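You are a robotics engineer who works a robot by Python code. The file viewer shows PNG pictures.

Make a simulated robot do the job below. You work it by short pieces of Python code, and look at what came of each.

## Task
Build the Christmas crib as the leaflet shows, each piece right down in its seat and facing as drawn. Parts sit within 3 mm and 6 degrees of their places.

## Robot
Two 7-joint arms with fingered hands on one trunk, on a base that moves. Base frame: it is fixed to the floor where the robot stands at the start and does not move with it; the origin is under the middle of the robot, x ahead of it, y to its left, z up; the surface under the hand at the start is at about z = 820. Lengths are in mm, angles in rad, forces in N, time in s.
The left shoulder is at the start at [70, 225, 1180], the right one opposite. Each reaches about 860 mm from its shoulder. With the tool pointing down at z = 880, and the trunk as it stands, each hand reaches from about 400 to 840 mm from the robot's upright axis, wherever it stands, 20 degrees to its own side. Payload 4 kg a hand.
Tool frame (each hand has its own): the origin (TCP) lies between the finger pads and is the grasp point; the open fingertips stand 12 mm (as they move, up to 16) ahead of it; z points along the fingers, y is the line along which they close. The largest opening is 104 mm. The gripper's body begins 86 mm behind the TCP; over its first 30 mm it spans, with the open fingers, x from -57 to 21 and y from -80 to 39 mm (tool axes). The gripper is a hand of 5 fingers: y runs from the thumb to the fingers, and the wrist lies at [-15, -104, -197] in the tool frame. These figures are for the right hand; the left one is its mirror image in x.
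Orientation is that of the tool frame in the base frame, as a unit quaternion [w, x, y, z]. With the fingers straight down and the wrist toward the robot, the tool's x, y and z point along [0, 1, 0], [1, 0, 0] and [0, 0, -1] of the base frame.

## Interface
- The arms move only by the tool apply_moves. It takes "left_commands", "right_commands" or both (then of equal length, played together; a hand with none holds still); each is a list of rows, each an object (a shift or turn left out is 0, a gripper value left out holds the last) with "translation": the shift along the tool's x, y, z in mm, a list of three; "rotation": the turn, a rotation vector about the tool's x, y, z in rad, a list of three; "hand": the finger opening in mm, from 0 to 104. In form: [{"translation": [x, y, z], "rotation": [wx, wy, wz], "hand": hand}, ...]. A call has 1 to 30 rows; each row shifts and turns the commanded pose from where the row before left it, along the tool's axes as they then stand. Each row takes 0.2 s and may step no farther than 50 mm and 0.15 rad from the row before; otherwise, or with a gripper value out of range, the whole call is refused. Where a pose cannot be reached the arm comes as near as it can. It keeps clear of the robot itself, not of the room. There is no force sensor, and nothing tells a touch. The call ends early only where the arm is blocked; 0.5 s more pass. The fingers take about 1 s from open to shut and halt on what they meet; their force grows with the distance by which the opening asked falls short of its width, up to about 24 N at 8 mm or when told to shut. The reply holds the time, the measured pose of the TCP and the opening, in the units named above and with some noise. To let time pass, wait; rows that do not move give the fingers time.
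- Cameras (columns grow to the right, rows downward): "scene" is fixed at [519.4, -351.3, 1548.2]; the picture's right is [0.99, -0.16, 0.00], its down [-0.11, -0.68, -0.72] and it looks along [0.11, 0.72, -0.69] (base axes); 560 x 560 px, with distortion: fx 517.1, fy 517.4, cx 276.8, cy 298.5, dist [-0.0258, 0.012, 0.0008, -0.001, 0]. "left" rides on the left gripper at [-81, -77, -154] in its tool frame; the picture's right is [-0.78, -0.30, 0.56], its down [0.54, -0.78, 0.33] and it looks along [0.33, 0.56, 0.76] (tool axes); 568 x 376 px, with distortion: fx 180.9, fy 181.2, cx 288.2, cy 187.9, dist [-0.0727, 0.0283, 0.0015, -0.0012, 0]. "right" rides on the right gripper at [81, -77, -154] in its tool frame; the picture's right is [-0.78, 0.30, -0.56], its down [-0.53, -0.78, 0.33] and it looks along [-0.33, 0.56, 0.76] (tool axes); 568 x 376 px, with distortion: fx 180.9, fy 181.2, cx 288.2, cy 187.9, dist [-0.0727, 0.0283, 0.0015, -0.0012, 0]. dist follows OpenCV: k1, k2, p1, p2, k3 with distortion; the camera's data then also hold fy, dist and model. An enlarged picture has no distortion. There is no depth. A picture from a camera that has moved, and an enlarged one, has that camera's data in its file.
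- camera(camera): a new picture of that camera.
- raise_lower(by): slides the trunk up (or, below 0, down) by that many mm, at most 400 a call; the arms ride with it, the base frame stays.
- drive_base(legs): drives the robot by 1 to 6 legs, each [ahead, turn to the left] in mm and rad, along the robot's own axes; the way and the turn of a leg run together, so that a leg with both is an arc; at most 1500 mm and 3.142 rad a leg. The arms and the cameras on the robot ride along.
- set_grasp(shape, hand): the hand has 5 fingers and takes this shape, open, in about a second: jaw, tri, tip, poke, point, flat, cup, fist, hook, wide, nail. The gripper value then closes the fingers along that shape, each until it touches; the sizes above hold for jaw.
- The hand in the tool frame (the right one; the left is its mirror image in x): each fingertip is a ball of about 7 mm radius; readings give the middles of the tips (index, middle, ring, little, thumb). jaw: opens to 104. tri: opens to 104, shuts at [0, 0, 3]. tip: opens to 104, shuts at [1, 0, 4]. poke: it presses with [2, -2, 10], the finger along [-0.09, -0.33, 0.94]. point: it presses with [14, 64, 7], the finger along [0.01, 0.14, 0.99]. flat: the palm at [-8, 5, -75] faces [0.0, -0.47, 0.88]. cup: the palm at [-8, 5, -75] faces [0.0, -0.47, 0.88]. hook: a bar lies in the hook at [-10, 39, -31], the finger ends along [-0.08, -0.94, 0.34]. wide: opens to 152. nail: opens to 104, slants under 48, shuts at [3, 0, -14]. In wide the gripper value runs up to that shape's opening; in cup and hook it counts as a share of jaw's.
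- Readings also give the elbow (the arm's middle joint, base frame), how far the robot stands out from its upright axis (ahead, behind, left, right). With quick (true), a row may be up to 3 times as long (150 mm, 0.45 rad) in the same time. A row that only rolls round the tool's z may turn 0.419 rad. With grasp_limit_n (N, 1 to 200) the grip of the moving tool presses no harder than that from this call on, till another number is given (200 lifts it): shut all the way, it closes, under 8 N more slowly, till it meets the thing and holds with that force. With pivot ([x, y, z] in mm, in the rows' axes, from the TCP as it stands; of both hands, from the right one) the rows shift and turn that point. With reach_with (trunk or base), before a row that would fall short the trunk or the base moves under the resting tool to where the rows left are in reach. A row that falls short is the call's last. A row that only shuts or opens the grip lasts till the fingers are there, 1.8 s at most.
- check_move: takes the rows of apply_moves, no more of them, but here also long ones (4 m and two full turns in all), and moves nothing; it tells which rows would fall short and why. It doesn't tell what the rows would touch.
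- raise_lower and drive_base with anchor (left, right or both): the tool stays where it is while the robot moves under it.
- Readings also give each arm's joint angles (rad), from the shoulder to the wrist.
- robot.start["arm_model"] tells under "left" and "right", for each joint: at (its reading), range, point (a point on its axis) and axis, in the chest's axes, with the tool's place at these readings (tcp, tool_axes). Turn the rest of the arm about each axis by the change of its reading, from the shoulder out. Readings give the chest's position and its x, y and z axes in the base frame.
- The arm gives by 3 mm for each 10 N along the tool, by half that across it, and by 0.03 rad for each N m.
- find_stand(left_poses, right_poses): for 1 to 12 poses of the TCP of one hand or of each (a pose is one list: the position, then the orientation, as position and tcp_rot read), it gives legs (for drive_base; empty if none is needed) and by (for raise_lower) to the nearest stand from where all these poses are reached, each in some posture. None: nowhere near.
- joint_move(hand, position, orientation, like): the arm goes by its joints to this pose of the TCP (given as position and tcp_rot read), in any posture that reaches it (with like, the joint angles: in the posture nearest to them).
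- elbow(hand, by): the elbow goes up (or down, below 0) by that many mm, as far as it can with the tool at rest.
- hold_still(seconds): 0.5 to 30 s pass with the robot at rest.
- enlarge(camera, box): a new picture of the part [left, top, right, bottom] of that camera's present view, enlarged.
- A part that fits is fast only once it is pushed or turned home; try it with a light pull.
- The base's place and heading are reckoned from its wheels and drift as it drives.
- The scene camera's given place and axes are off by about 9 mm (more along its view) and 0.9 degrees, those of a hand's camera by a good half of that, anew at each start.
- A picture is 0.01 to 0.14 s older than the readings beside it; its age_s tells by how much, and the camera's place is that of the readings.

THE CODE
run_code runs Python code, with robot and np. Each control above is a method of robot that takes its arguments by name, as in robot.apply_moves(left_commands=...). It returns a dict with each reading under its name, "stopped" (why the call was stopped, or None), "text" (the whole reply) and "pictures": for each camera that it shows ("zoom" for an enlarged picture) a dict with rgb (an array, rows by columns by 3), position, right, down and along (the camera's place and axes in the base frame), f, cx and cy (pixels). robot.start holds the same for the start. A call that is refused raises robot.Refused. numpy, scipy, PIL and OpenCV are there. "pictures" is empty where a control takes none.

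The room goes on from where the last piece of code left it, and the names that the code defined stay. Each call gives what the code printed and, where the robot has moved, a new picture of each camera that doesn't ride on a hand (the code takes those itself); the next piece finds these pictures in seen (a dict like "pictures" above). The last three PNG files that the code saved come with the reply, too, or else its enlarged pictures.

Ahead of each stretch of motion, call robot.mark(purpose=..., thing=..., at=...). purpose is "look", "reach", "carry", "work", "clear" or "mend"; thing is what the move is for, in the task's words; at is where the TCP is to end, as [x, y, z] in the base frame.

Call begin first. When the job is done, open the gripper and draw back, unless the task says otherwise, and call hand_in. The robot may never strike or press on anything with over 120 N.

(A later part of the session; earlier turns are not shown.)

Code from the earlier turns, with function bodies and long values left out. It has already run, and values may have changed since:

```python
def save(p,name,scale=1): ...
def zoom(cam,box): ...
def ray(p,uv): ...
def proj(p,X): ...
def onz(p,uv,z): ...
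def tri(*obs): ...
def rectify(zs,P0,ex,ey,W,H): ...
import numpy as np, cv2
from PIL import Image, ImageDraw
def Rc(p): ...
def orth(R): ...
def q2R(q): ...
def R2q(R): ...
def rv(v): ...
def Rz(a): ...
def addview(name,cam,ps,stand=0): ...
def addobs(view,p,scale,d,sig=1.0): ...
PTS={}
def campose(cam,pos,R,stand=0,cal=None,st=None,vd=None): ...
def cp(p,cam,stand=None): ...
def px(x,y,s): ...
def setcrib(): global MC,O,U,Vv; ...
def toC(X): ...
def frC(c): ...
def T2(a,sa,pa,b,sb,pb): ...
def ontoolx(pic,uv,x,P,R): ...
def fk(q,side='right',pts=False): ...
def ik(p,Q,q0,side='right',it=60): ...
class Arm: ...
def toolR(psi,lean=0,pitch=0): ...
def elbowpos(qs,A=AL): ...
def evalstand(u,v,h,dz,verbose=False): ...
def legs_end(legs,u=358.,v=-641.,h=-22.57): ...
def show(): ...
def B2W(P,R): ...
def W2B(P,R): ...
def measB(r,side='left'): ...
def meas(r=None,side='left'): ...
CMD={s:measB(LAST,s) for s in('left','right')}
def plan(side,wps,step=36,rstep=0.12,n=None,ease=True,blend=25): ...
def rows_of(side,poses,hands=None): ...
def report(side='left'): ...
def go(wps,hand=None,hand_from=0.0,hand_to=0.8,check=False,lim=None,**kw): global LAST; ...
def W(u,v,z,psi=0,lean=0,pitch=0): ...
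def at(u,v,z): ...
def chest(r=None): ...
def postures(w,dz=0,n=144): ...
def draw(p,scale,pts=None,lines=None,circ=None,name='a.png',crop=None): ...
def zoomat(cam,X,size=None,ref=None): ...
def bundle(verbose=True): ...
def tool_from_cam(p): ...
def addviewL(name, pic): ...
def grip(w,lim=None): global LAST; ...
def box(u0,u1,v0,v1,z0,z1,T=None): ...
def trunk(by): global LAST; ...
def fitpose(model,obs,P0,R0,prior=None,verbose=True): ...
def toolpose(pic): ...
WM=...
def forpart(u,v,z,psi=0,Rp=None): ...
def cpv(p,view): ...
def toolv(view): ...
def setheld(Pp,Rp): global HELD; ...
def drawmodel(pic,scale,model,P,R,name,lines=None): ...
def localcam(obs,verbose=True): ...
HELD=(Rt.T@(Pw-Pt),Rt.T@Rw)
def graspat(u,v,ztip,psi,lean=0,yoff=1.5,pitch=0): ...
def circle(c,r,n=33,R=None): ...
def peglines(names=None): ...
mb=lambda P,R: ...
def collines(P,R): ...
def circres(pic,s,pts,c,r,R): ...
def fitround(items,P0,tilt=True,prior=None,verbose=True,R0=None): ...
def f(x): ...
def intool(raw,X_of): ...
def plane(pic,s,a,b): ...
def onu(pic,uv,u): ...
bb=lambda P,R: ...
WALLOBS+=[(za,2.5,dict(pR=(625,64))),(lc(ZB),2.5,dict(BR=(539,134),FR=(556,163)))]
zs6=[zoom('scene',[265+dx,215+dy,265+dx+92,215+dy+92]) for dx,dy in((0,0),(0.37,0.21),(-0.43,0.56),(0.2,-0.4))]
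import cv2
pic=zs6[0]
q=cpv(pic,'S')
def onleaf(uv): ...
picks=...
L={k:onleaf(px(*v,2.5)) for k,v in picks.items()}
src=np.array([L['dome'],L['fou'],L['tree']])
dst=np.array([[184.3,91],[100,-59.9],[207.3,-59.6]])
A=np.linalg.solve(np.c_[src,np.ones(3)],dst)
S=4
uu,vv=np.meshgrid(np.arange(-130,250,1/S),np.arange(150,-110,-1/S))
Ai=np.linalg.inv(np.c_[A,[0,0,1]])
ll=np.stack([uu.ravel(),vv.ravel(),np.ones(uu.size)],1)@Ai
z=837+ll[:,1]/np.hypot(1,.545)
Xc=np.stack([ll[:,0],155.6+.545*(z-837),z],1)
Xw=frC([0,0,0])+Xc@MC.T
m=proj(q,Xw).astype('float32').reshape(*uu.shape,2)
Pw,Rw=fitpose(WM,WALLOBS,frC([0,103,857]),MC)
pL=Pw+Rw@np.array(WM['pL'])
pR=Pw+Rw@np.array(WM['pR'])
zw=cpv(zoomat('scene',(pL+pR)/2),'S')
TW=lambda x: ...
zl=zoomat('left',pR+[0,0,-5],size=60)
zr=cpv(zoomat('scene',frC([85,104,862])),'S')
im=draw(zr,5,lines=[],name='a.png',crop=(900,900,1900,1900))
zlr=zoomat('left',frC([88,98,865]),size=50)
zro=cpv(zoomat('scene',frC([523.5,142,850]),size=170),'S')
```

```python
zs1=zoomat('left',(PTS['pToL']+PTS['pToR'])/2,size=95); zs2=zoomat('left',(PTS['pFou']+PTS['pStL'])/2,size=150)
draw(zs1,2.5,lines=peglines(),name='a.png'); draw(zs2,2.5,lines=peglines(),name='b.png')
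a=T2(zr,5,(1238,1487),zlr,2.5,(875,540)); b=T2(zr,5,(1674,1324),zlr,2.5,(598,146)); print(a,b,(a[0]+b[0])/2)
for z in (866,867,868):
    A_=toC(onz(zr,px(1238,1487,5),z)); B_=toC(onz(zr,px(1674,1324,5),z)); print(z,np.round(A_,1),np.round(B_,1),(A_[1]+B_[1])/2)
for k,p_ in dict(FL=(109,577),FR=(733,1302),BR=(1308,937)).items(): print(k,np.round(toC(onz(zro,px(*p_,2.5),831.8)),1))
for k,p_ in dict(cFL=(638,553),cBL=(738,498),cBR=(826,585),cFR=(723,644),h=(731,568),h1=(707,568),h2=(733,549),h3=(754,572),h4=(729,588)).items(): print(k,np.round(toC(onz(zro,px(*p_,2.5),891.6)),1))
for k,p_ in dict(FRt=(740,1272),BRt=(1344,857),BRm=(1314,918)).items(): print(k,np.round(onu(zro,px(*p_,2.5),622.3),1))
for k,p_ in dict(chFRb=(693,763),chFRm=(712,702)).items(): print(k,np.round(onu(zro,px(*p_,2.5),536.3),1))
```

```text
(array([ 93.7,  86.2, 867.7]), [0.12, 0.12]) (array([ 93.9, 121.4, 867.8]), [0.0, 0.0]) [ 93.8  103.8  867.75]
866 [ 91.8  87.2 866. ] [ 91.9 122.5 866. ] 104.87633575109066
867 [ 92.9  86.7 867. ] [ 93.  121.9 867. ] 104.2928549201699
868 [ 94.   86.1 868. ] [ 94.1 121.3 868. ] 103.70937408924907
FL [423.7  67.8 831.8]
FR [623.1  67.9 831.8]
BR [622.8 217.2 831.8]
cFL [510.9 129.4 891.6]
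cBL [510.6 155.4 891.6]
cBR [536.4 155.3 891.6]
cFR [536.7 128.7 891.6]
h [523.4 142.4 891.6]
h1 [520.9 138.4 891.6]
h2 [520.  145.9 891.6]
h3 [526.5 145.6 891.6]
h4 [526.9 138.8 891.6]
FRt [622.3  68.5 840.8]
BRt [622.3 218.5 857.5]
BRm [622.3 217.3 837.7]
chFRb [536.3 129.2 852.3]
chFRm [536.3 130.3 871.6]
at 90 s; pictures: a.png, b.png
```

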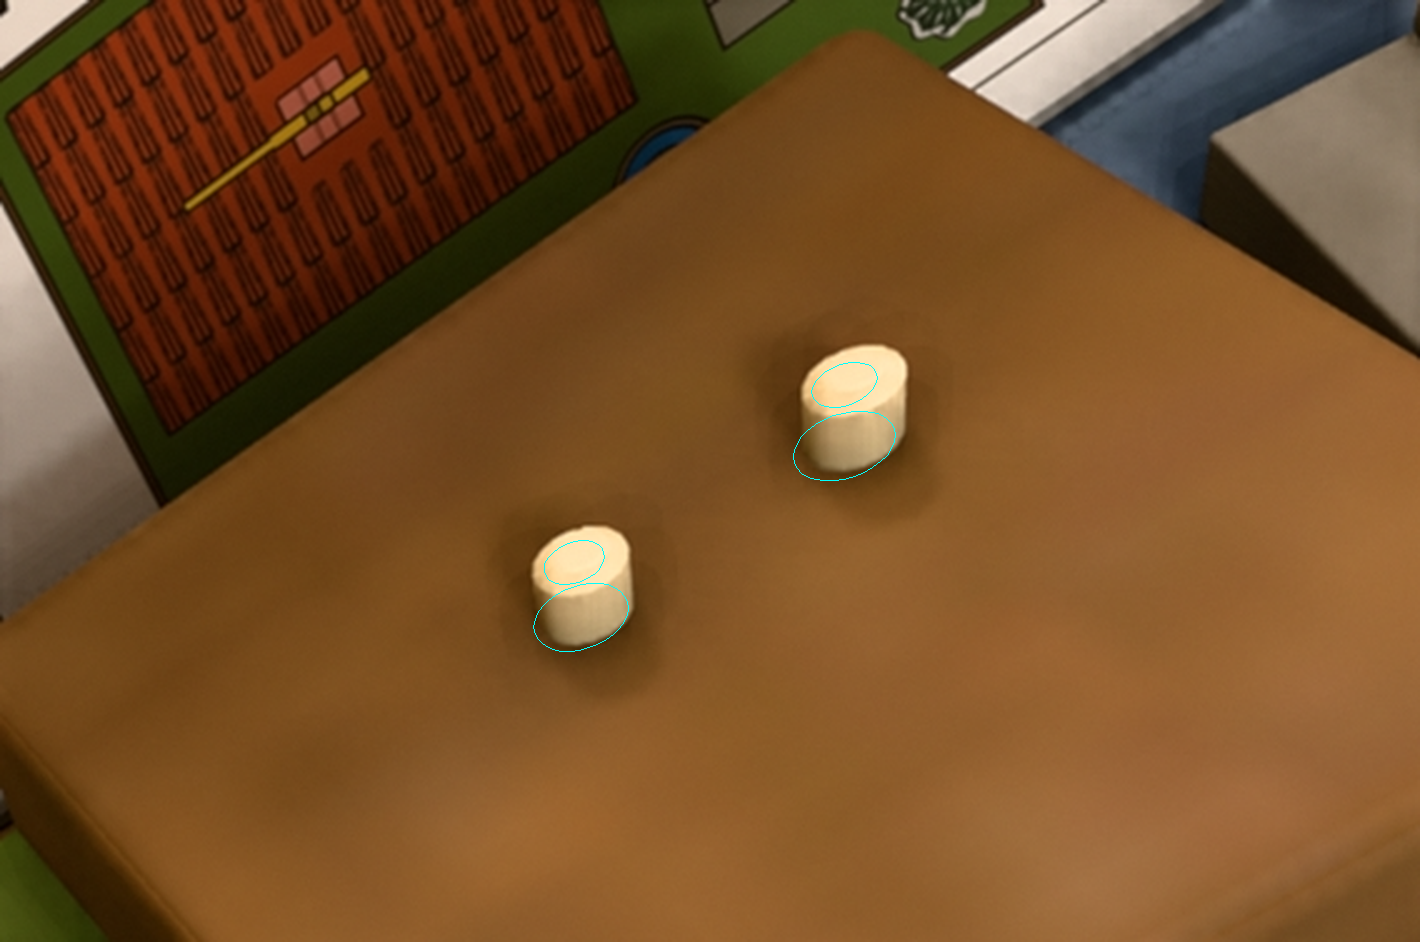

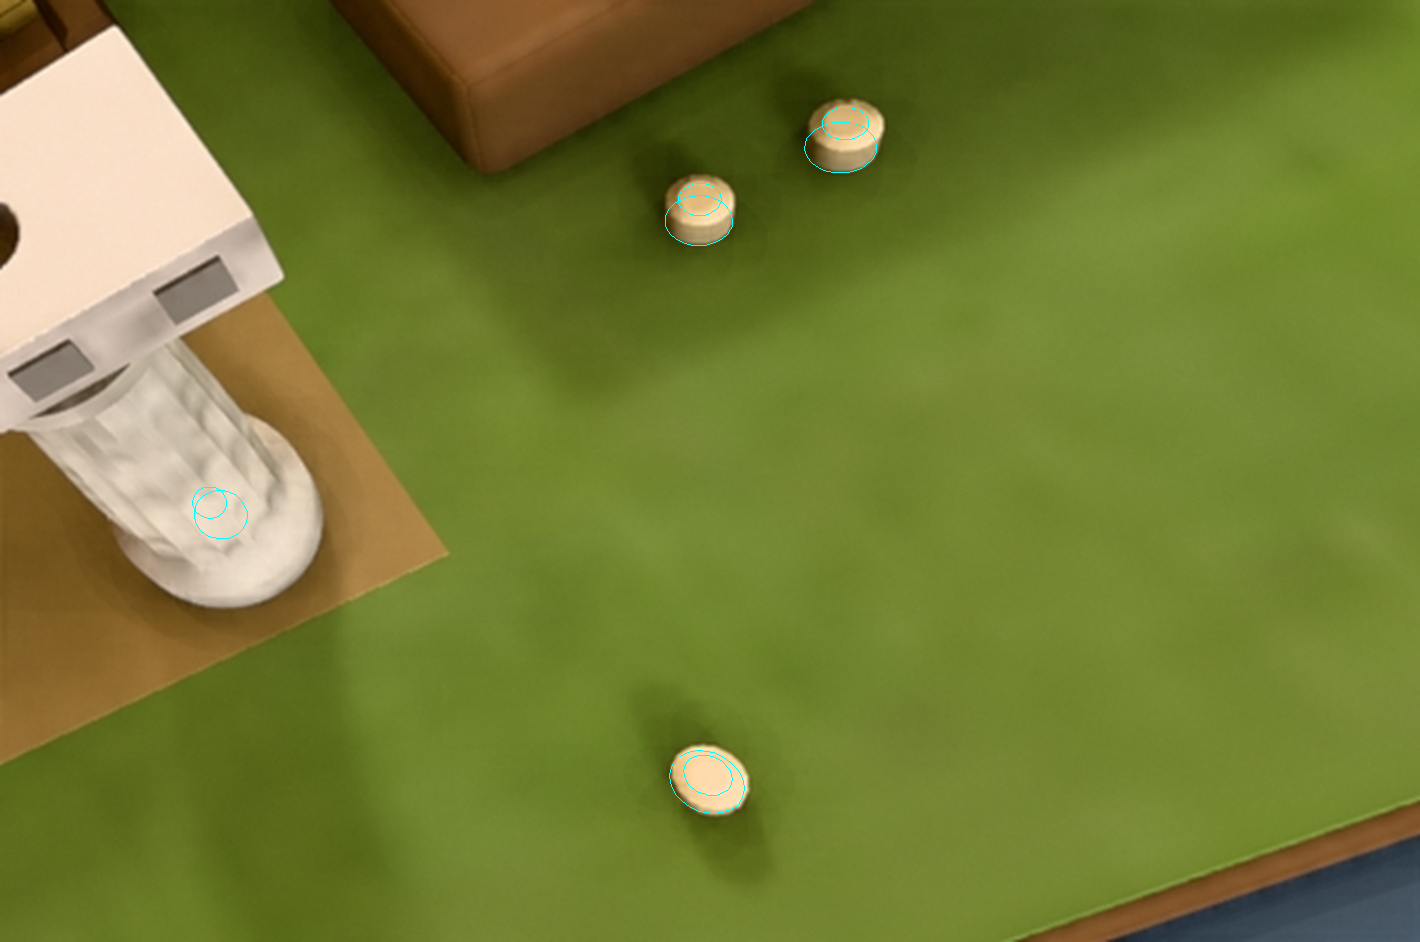

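```python
RM={'cFL':(-12.95,-12.95,59.8),'cBL':(-12.95,12.95,59.8),'cBR':(12.95,12.95,59.8),'cFR':(12.95,-12.95,59.8),'h':(0,0,59.8),
    'FL':(-99.65,-74.7,0),'FR':(99.65,-74.7,0),'BR':(99.65,74.7,0),'BL':(-99.65,74.7,0),'hL':(-50,54,0),'hR':(50,54,0)}
P0,R0=B2W(*CMD['left']); c0=toC(P0); print(c0)
hov=graspat(523.4,142.4,891.6+24,0,yoff=1.0)
robot.mark(purpose='clear',thing='beam',at=at(c0[0],c0[1],c0[2]+45))
grip(46)
wps=[W(c0[0],c0[1],1025),W(120,30,1040),W(280,70,1015),W(500,135,965),hov]
t=go(wps,check=True,step=42); print(t[:200])
if t.startswith('every'):
    robot.mark(purpose='reach',thing='roof',at=at(523.4,143.4,880))
    go(wps,step=42)
```

```text
[-1.39445729e+00 -7.40458314e-01  9.76647362e+02]
left TCP [-2.000e-01 -1.900e+00  9.754e+02] err [ 1.2 -1.1 -1.2] rot err(mrad) [-4. -4. -5.] w 45.9 q [ 1.55  2.44 -1.87  2.    1.3  -0.63  0.27] elbow [ -48. -404. 1263.] chest z 1263.4 stop None
[[-8.7, 30.5, 3.8], [8.9, 30.2, 3.8], [25.8, -7.0, -58.1], [37.2, -7.8, -62.9], [-0.2, -30.9, 2.9]]
every row is in reach
left fingertips at the last pose, as now bent (base frame): [[815.0, 155.0, 914.0], [809.0, 170.0, 914.0], [768.0, 171.0, 976.0], [763.0, 181.0, 981.0], [756.0, 138.0, 915.0]]
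left TCP [525.1 143.2 917. ] err [ 1.7 -0.2 -2.3] rot err(mrad) [-3. -2. -3.] w 45.9 q [ 1.36  0.82 -1.74  1.65  0.72 -1.26  1.68] elbow [ 218.  -11. 1213.] chest z 1265.2 stop None
at 95 s; pictures: scene
```

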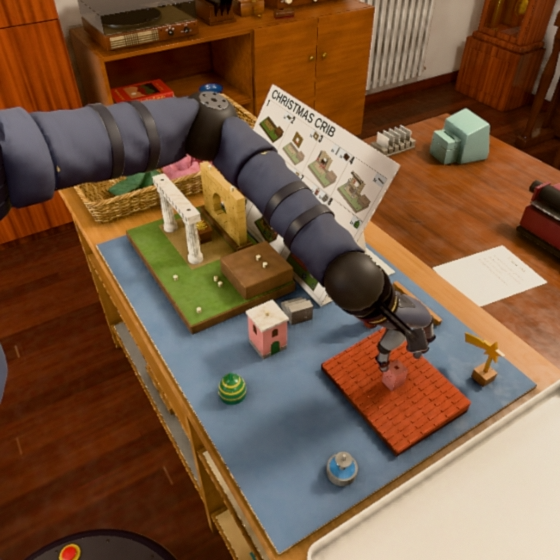

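```python
def rooflines(P,R):
    T=lambda x:P+R@np.array(x,float)
    return [[T(RM[k]) for k in ['cFL','cBL','cBR','cFR','cFL']],[T(RM[k]) for k in ['FL','BL','BR','FR','FL']]]+[[T(RM[k]),T(np.array(RM[k])-[0,0,40])] for k in ['cFL','cBL','cBR','cFR']]
Pr=frC([523.5,142.4,831.8]); Rr=MC.copy()
lfR=cp(robot.camera(camera='left')['pictures']['left'],'left'); draw(lfR,2.5,lines=rooflines(Pr,Rr),name='a.png')
zstarL=zoomat('left',frC([580,288,885]),size=95); save(zstarL,'b.png',2.5)
zstarS=cpv(zoomat('scene',frC([580,288,885])),'S'); save(zstarS,'c.png',2.5)
```

```text
at 95 s; pictures: a.png, b.png, c.png
```

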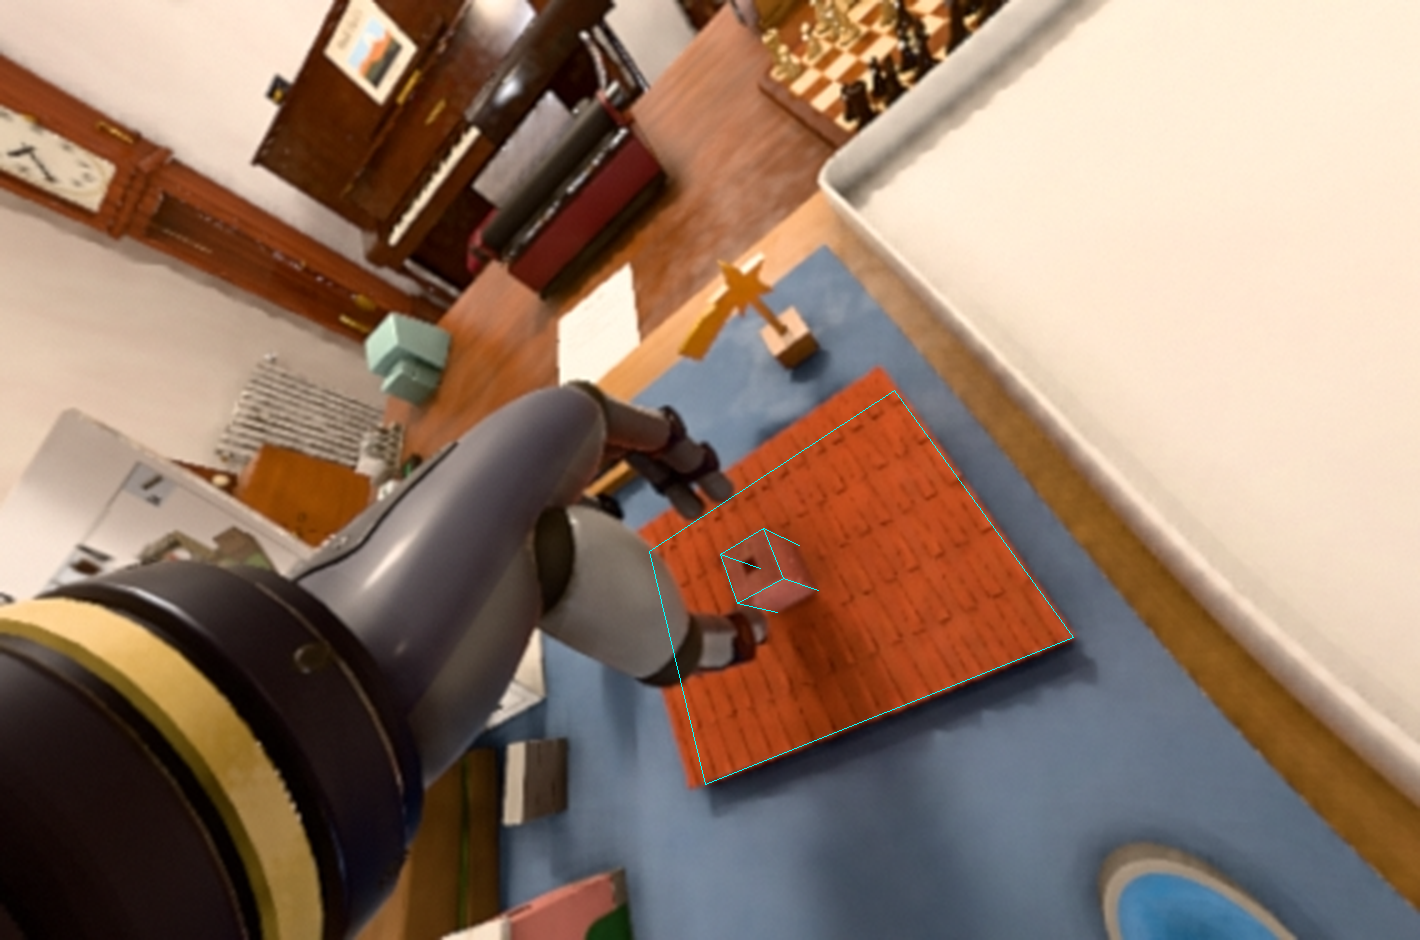

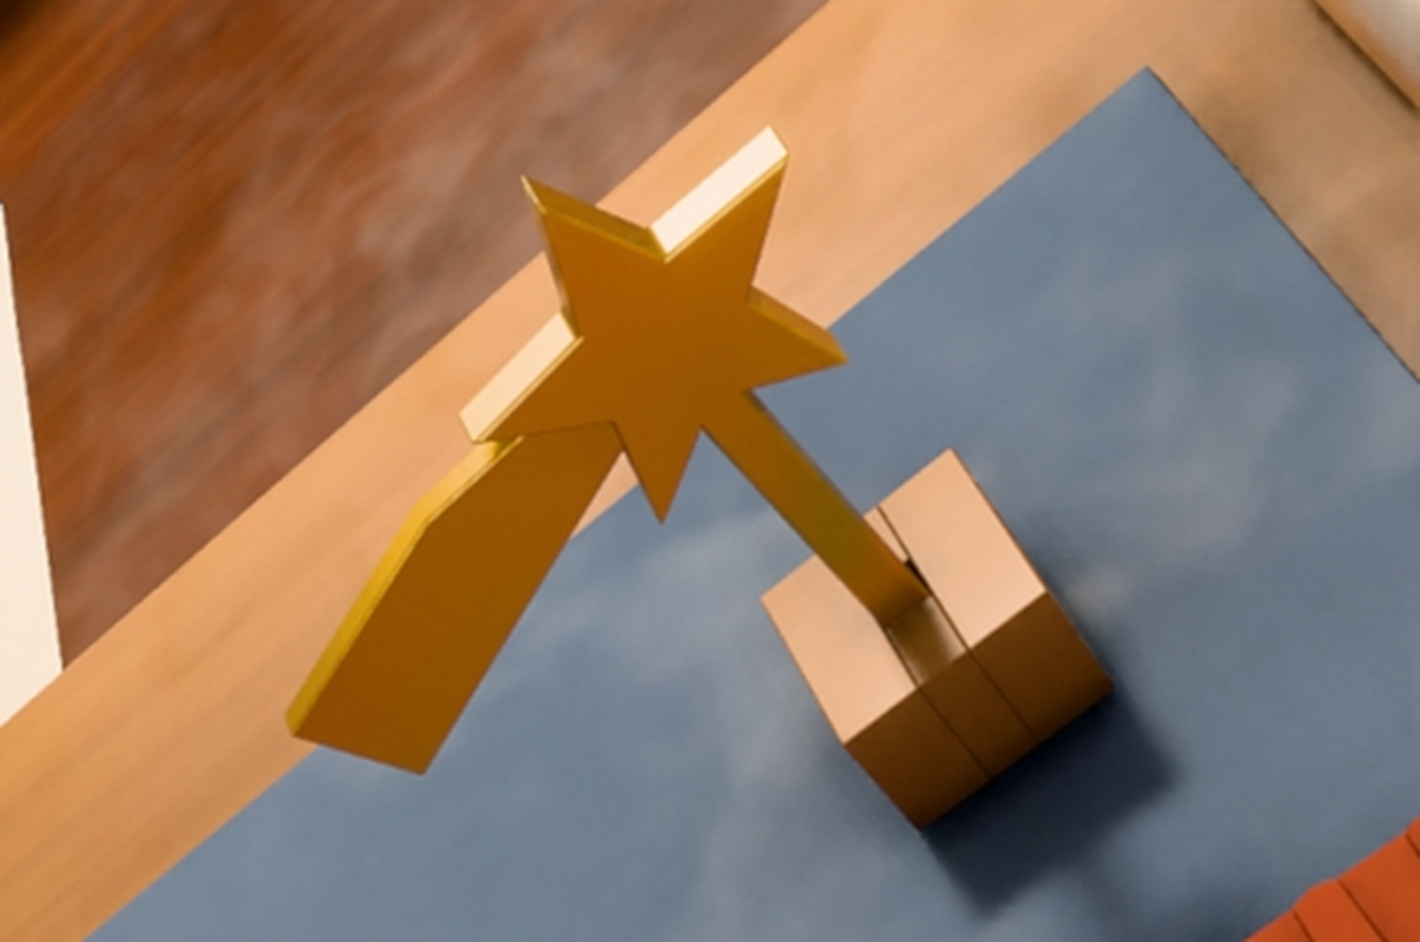

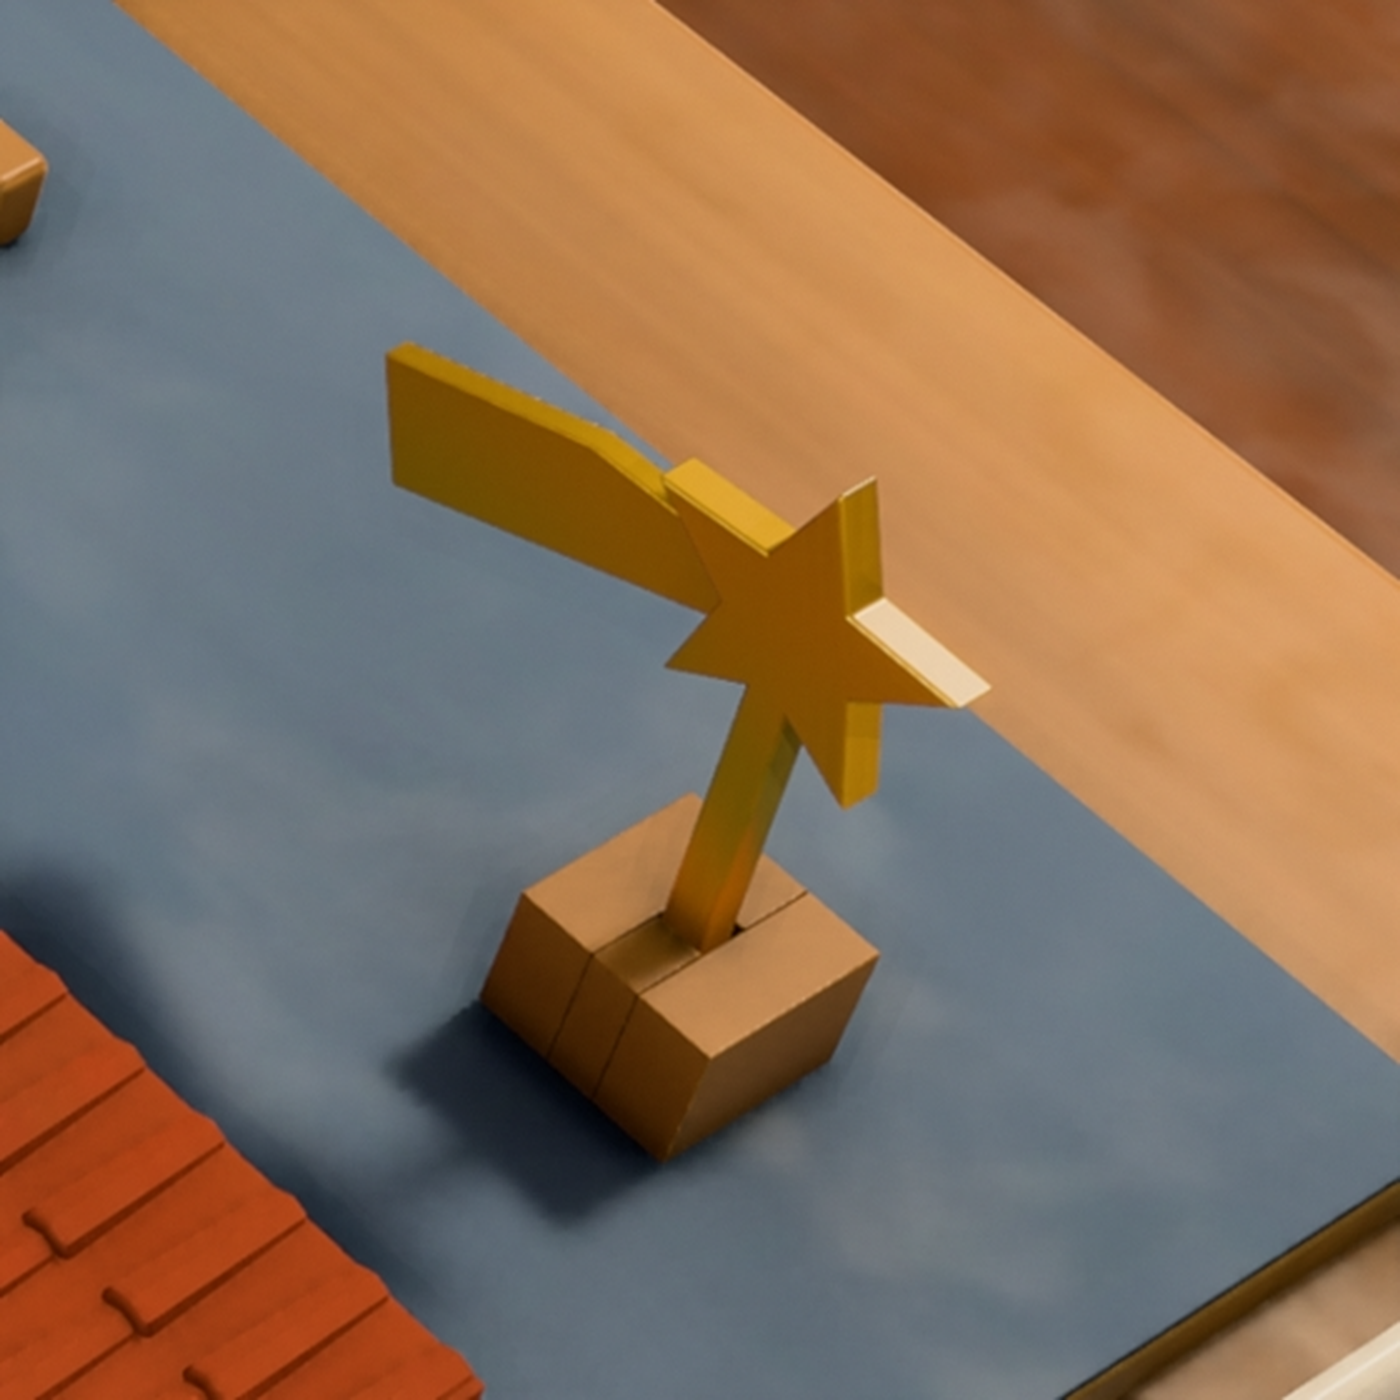

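```python
SL=dict(top=(541,208),rt=(787,157),lr=(847,362),ll=(662,523),lt=(476,443),itr=(666,262),itl=(582,338),ir=(749,307),il=(613,423),sl=(704,428),sr=(750,389),tt=(296,737),tb=(424,774),bend=(428,523),topB=(524,176),rtB=(769,127),ltB=(459,412),hFL=(845,745),hFR=(1047,591),hBR=(950,448),hBL=(762,599),hFLb=(920,829),hFRb=(1113,686))
SS=dict(top=(839,497),rt=(957,708),lr=(843,808),ll=(664,666),lt=(663,479),itr=(847,619),itl=(767,555),ir=(848,702),il=(720,600),sl=(746,685),sr=(786,717),tt=(386,357),tb=(393,483),bend=(591,446),topB=(875,477),rtB=(991,687),ltB=(694,458),hFL=(523,893),hFR=(711,1057),hBR=(880,955),hBL=(694,793),hFLb=(482,999),hFRb=(665,1162))
ST={}
for k in SL:
    ST[k],e=T2(zstarL,2.5,SL[k],zstarS,2.5,SS[k]); print(k,ST[k],e)
g=graspat(523.5-1.0,142.4,891.6-13.5,0,yoff=1.0)
go([g],step=13)
grip(0,22)
```

```text
top [584.1 290.8 921.3] [0.17, 0.17]
rt [605.1 291.2 907.2] [0.05, 0.05]
lr [598.4 291.  883.1] [0.17, 0.17]
ll [573.3 291.1 881.9] [0.15, 0.15]
lt [564.4 291.8 904.7] [0.06, 0.06]
itr [590.2 291.  907.2] [0.06, 0.06]
itl [579.3 290.8 907. ] [0.17, 0.17]
ir [593.8 291.6 896.2] [0.2, 0.2]
il [576.2 291.2 896.2] [0.12, 0.12]
sl [583.  290.8 888.6] [0.2, 0.2]
sr [589.1 289.8 889.6] [0.35, 0.35]
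tt [526.9 293.5 889. ] [0.07, 0.07]
tb [533.8 292.7 873.8] [0.21, 0.21]
bend [554.8 292.5 900.5] [0.17, 0.17]
topB [584.3 296.1 921.5] [0.14, 0.14]
rtB [605.3 296.2 907.6] [0.11, 0.11]
ltB [564.5 296.3 905.7] [0.04, 0.04]
hFL [573.9 279.8 849.1] [0.3, 0.3]
hFR [601.8 279.6 849.7] [0.31, 0.31]
hBR [601.6 307.6 849.3] [0.08, 0.08]
hBL [573.7 308.6 848.3] [0.29, 0.29]
hFLb [574.  280.3 829.1] [0.31, 0.31]
hFRb [601.7 280.1 829.6] [0.28, 0.28]
left TCP [524.  142.5 880.1] err [ 1.5 -0.9 -1.7] rot err(mrad) [-3. -2. -3.] w 45.9 q [ 1.31  0.79 -1.78  1.59  0.67 -1.2   1.72] elbow [ 222.  -12. 1196.] chest z 1265.1 stop None
left TCP [523.9 142.4 880. ] err [ 1.4 -1.  -1.8] rot err(mrad) [-2. -4. -3.] w 19.3 q [ 1.31  0.79 -1.78  1.59  0.67 -1.2   1.72] elbow [ 222.  -12. 1196.] chest z 1265.1 stop None
[[-9.2, 16.2, 4.6], [8.0, 16.2, 3.2], [25.1, -6.7, -60.3], [36.0, -7.4, -65.2], [0.0, -18.4, 2.6]]
at 98 s; pictures: scene
```

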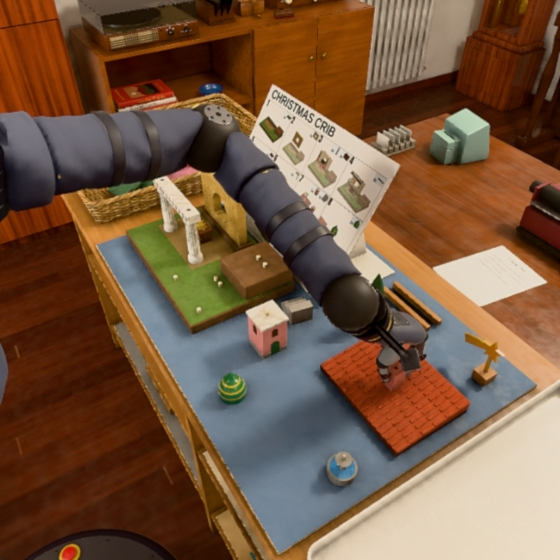

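```python
z1=cpv(zoomat('scene',frC([523.5,142,850]),size=170),'S'); draw(z1,2.5,lines=rooflines(Pr,Rr),name='a.png')
z2=zoomat('left',frC([523.5,142,880]),size=110); draw(z2,2.5,lines=rooflines(Pr,Rr),name='b.png')
lfR2=cp(robot.camera(camera='left')['pictures']['left'],'left'); draw(lfR2,2.5,lines=rooflines(Pr,Rr),name='c.png')
```

```text
at 98 s; pictures: a.png, b.png, c.png
```

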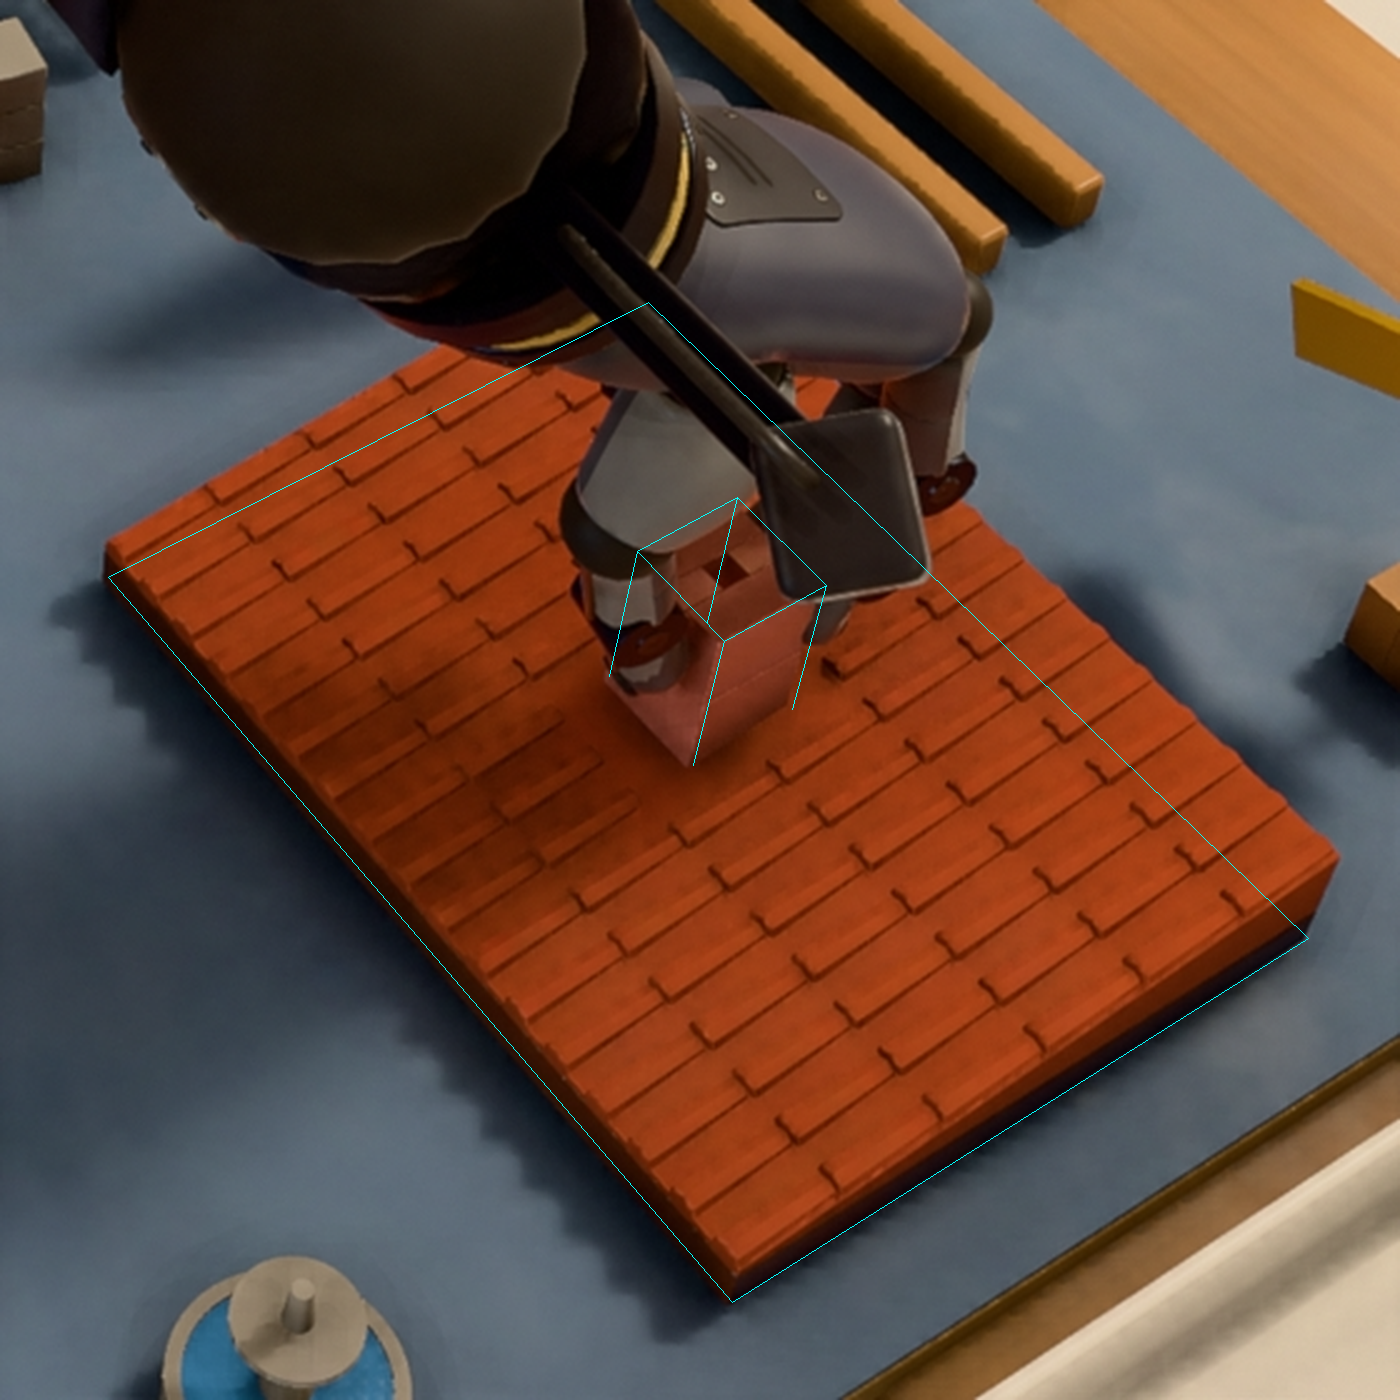

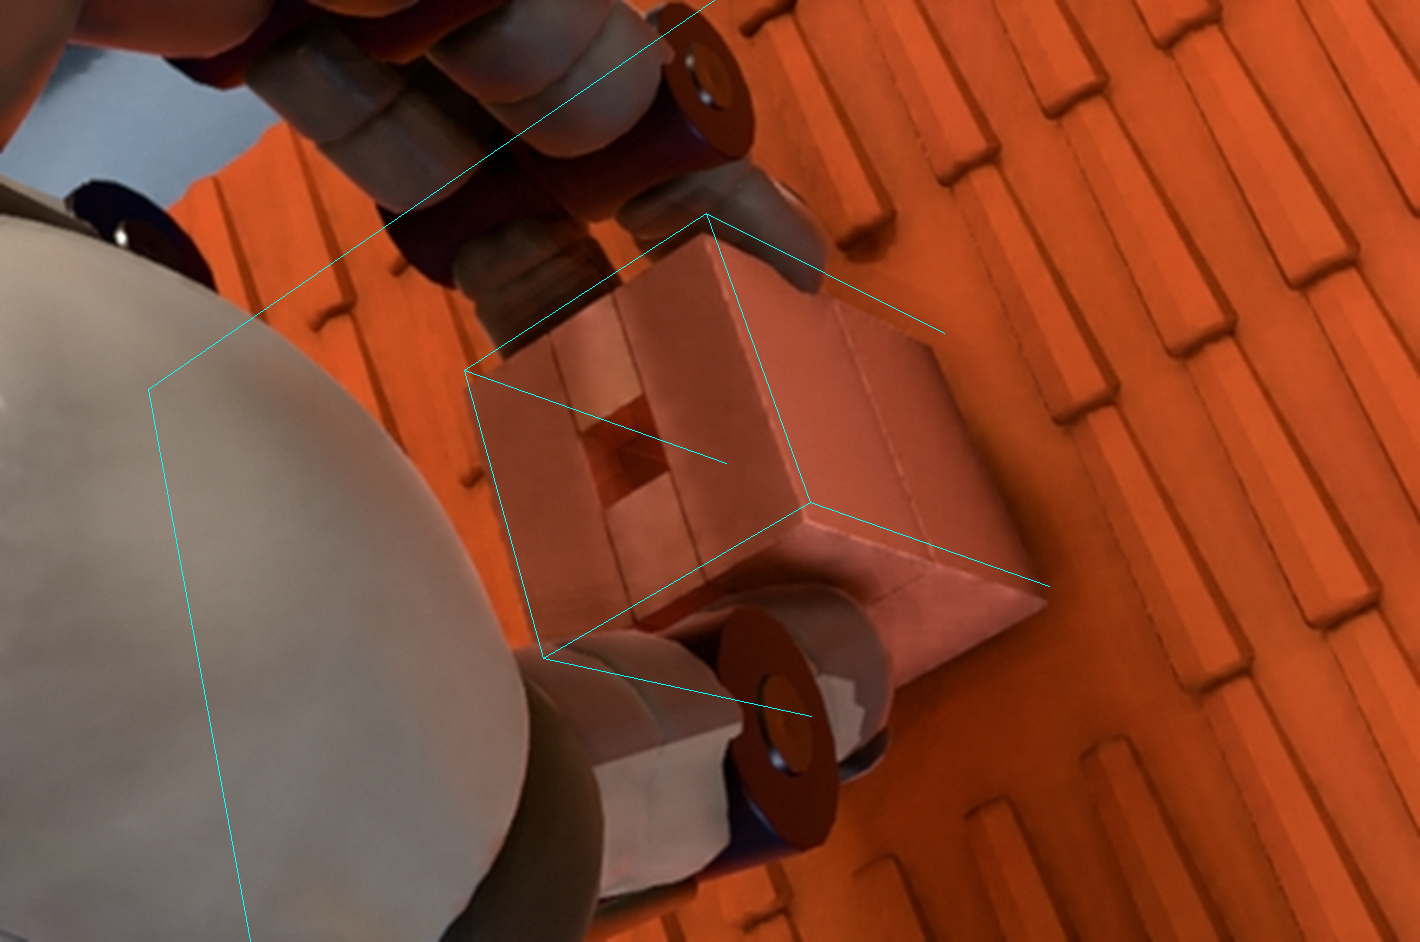

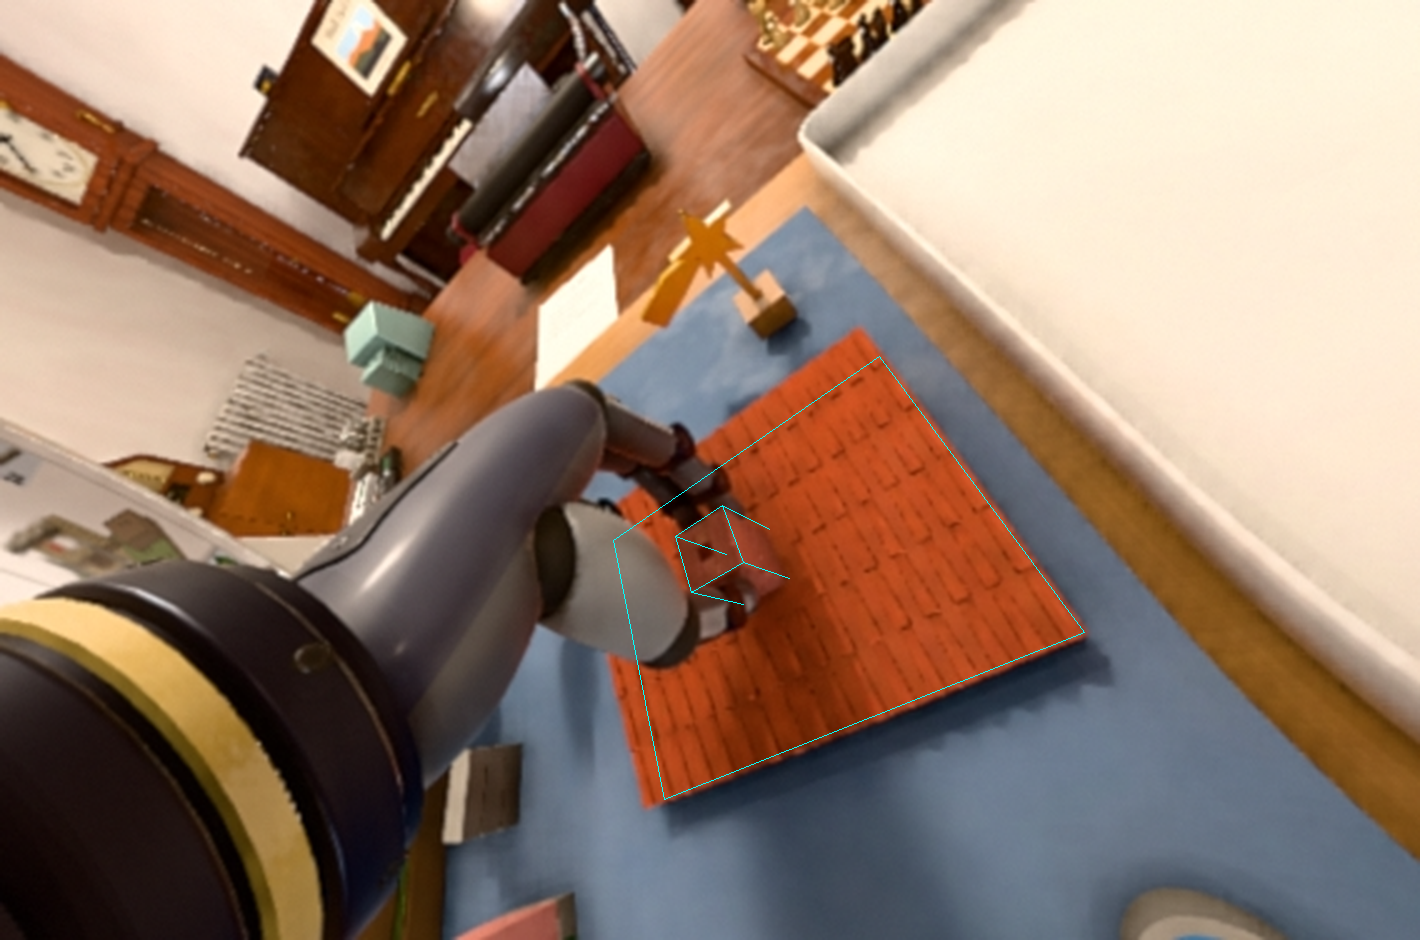

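```python
WALLOBS2=WALLOBS+[(zw,2.5,dict(FL=(389,514),BL=(499,480),FR=(940,1063),BR=(1057,1022),pL=(545,546),pR=(872,866)))]
Pw,Rw=fitpose(WM,WALLOBS2,frC([0,103,857]),MC)
pL=Pw+Rw@np.array(WM['pL']); pR=Pw+Rw@np.array(WM['pR']); print(toC(pL),toC(pR)); PTS['wallL']=pL; PTS['wallR']=pR
d=toC(pR)-toC(pL); yawR=np.degrees(np.arctan2(d[1],d[0])); cR=(toC(pL)+toC(pR))/2-Rz(np.radians(yawR))@[0,54,0]; print(yawR,cR)
setheld(frC([523.2,141.2,831.8]),MC)
wps=[forpart(523,141,880),forpart(490,110,965),forpart(290,75,1022),forpart(60,52,1022,yawR),forpart(cR[0],cR[1],1004,yawR)]
t=go(wps,check=True,step=32); print(t[:100])
if t.startswith('every'):
    robot.mark(purpose='carry',thing='roof',at=at(0,51,1031))
    go(wps,step=32)
```

```text
fit [  0.  103.8 856.7] rot deg [-0.   -0.2  -0.45] res mm [ 1.   0.6  0.1  0.   0.2  0.4 -0.2  0.2  0.  -0.4 -0.1 -0.1  0.2 -0.4
 -0.  -0.   0.1  0.5 -0.4 -0.  -0.3 -0.8  0.5 -0.8 -0.1 -0.4 -0.  -0.1
 -0.2 -0.3 -0.1  0.  -0.1  0.4 -0.3  0.2]
[-50.44317815 104.22674871 988.95759544] [ 49.55315207 103.44339376 989.30443547]
-0.44883661132893976 [-8.68027257e-01  4.98367281e+01  9.89131015e+02]
every row is in reach
left fingertips at the last pose, as now bent (base frame): [[514.0, 596.0, 10
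left TCP [  -1.3   51.1 1052.2] err [ 0.2 -1.  -1.8] rot err(mrad) [-4. -1. -0.] w 18.0 q [ 1.7   2.32 -1.65  1.9   1.37 -0.98  0.2 ] elbow [ -57. -362. 1238.] chest z 1265.2 stop None
at 103 s; pictures: scene
```

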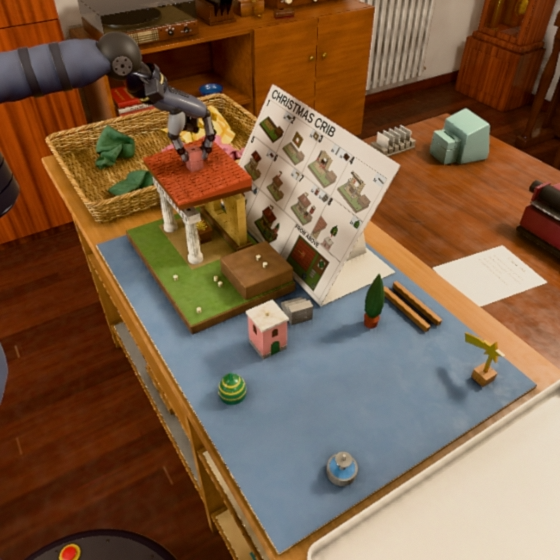

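```python
def heldpose():
    Pc,Rc_=B2W(*CMD['left']); return Pc+Rc_@HELD[0],Rc_@HELD[1]
Pr,Rr=heldpose()
r1=cpv(zoomat('scene',Pr+[0,0,15],size=120),'S'); draw(r1,2.5,lines=rooflines(Pr,Rr),name='a.png')
r2=zoomat('left',Pr+[0,0,50],size=110); draw(r2,2.5,lines=rooflines(Pr,Rr),name='b.png')
r3=cp(robot.camera(camera='left')['pictures']['left'],'left'); draw(r3,2.5,lines=rooflines(Pr,Rr)+peglines(['pFou','pTree','pStL','pStR','pToL','pToR']),name='c.png')
```

```text
at 103 s; pictures: a.png, b.png, c.png
```

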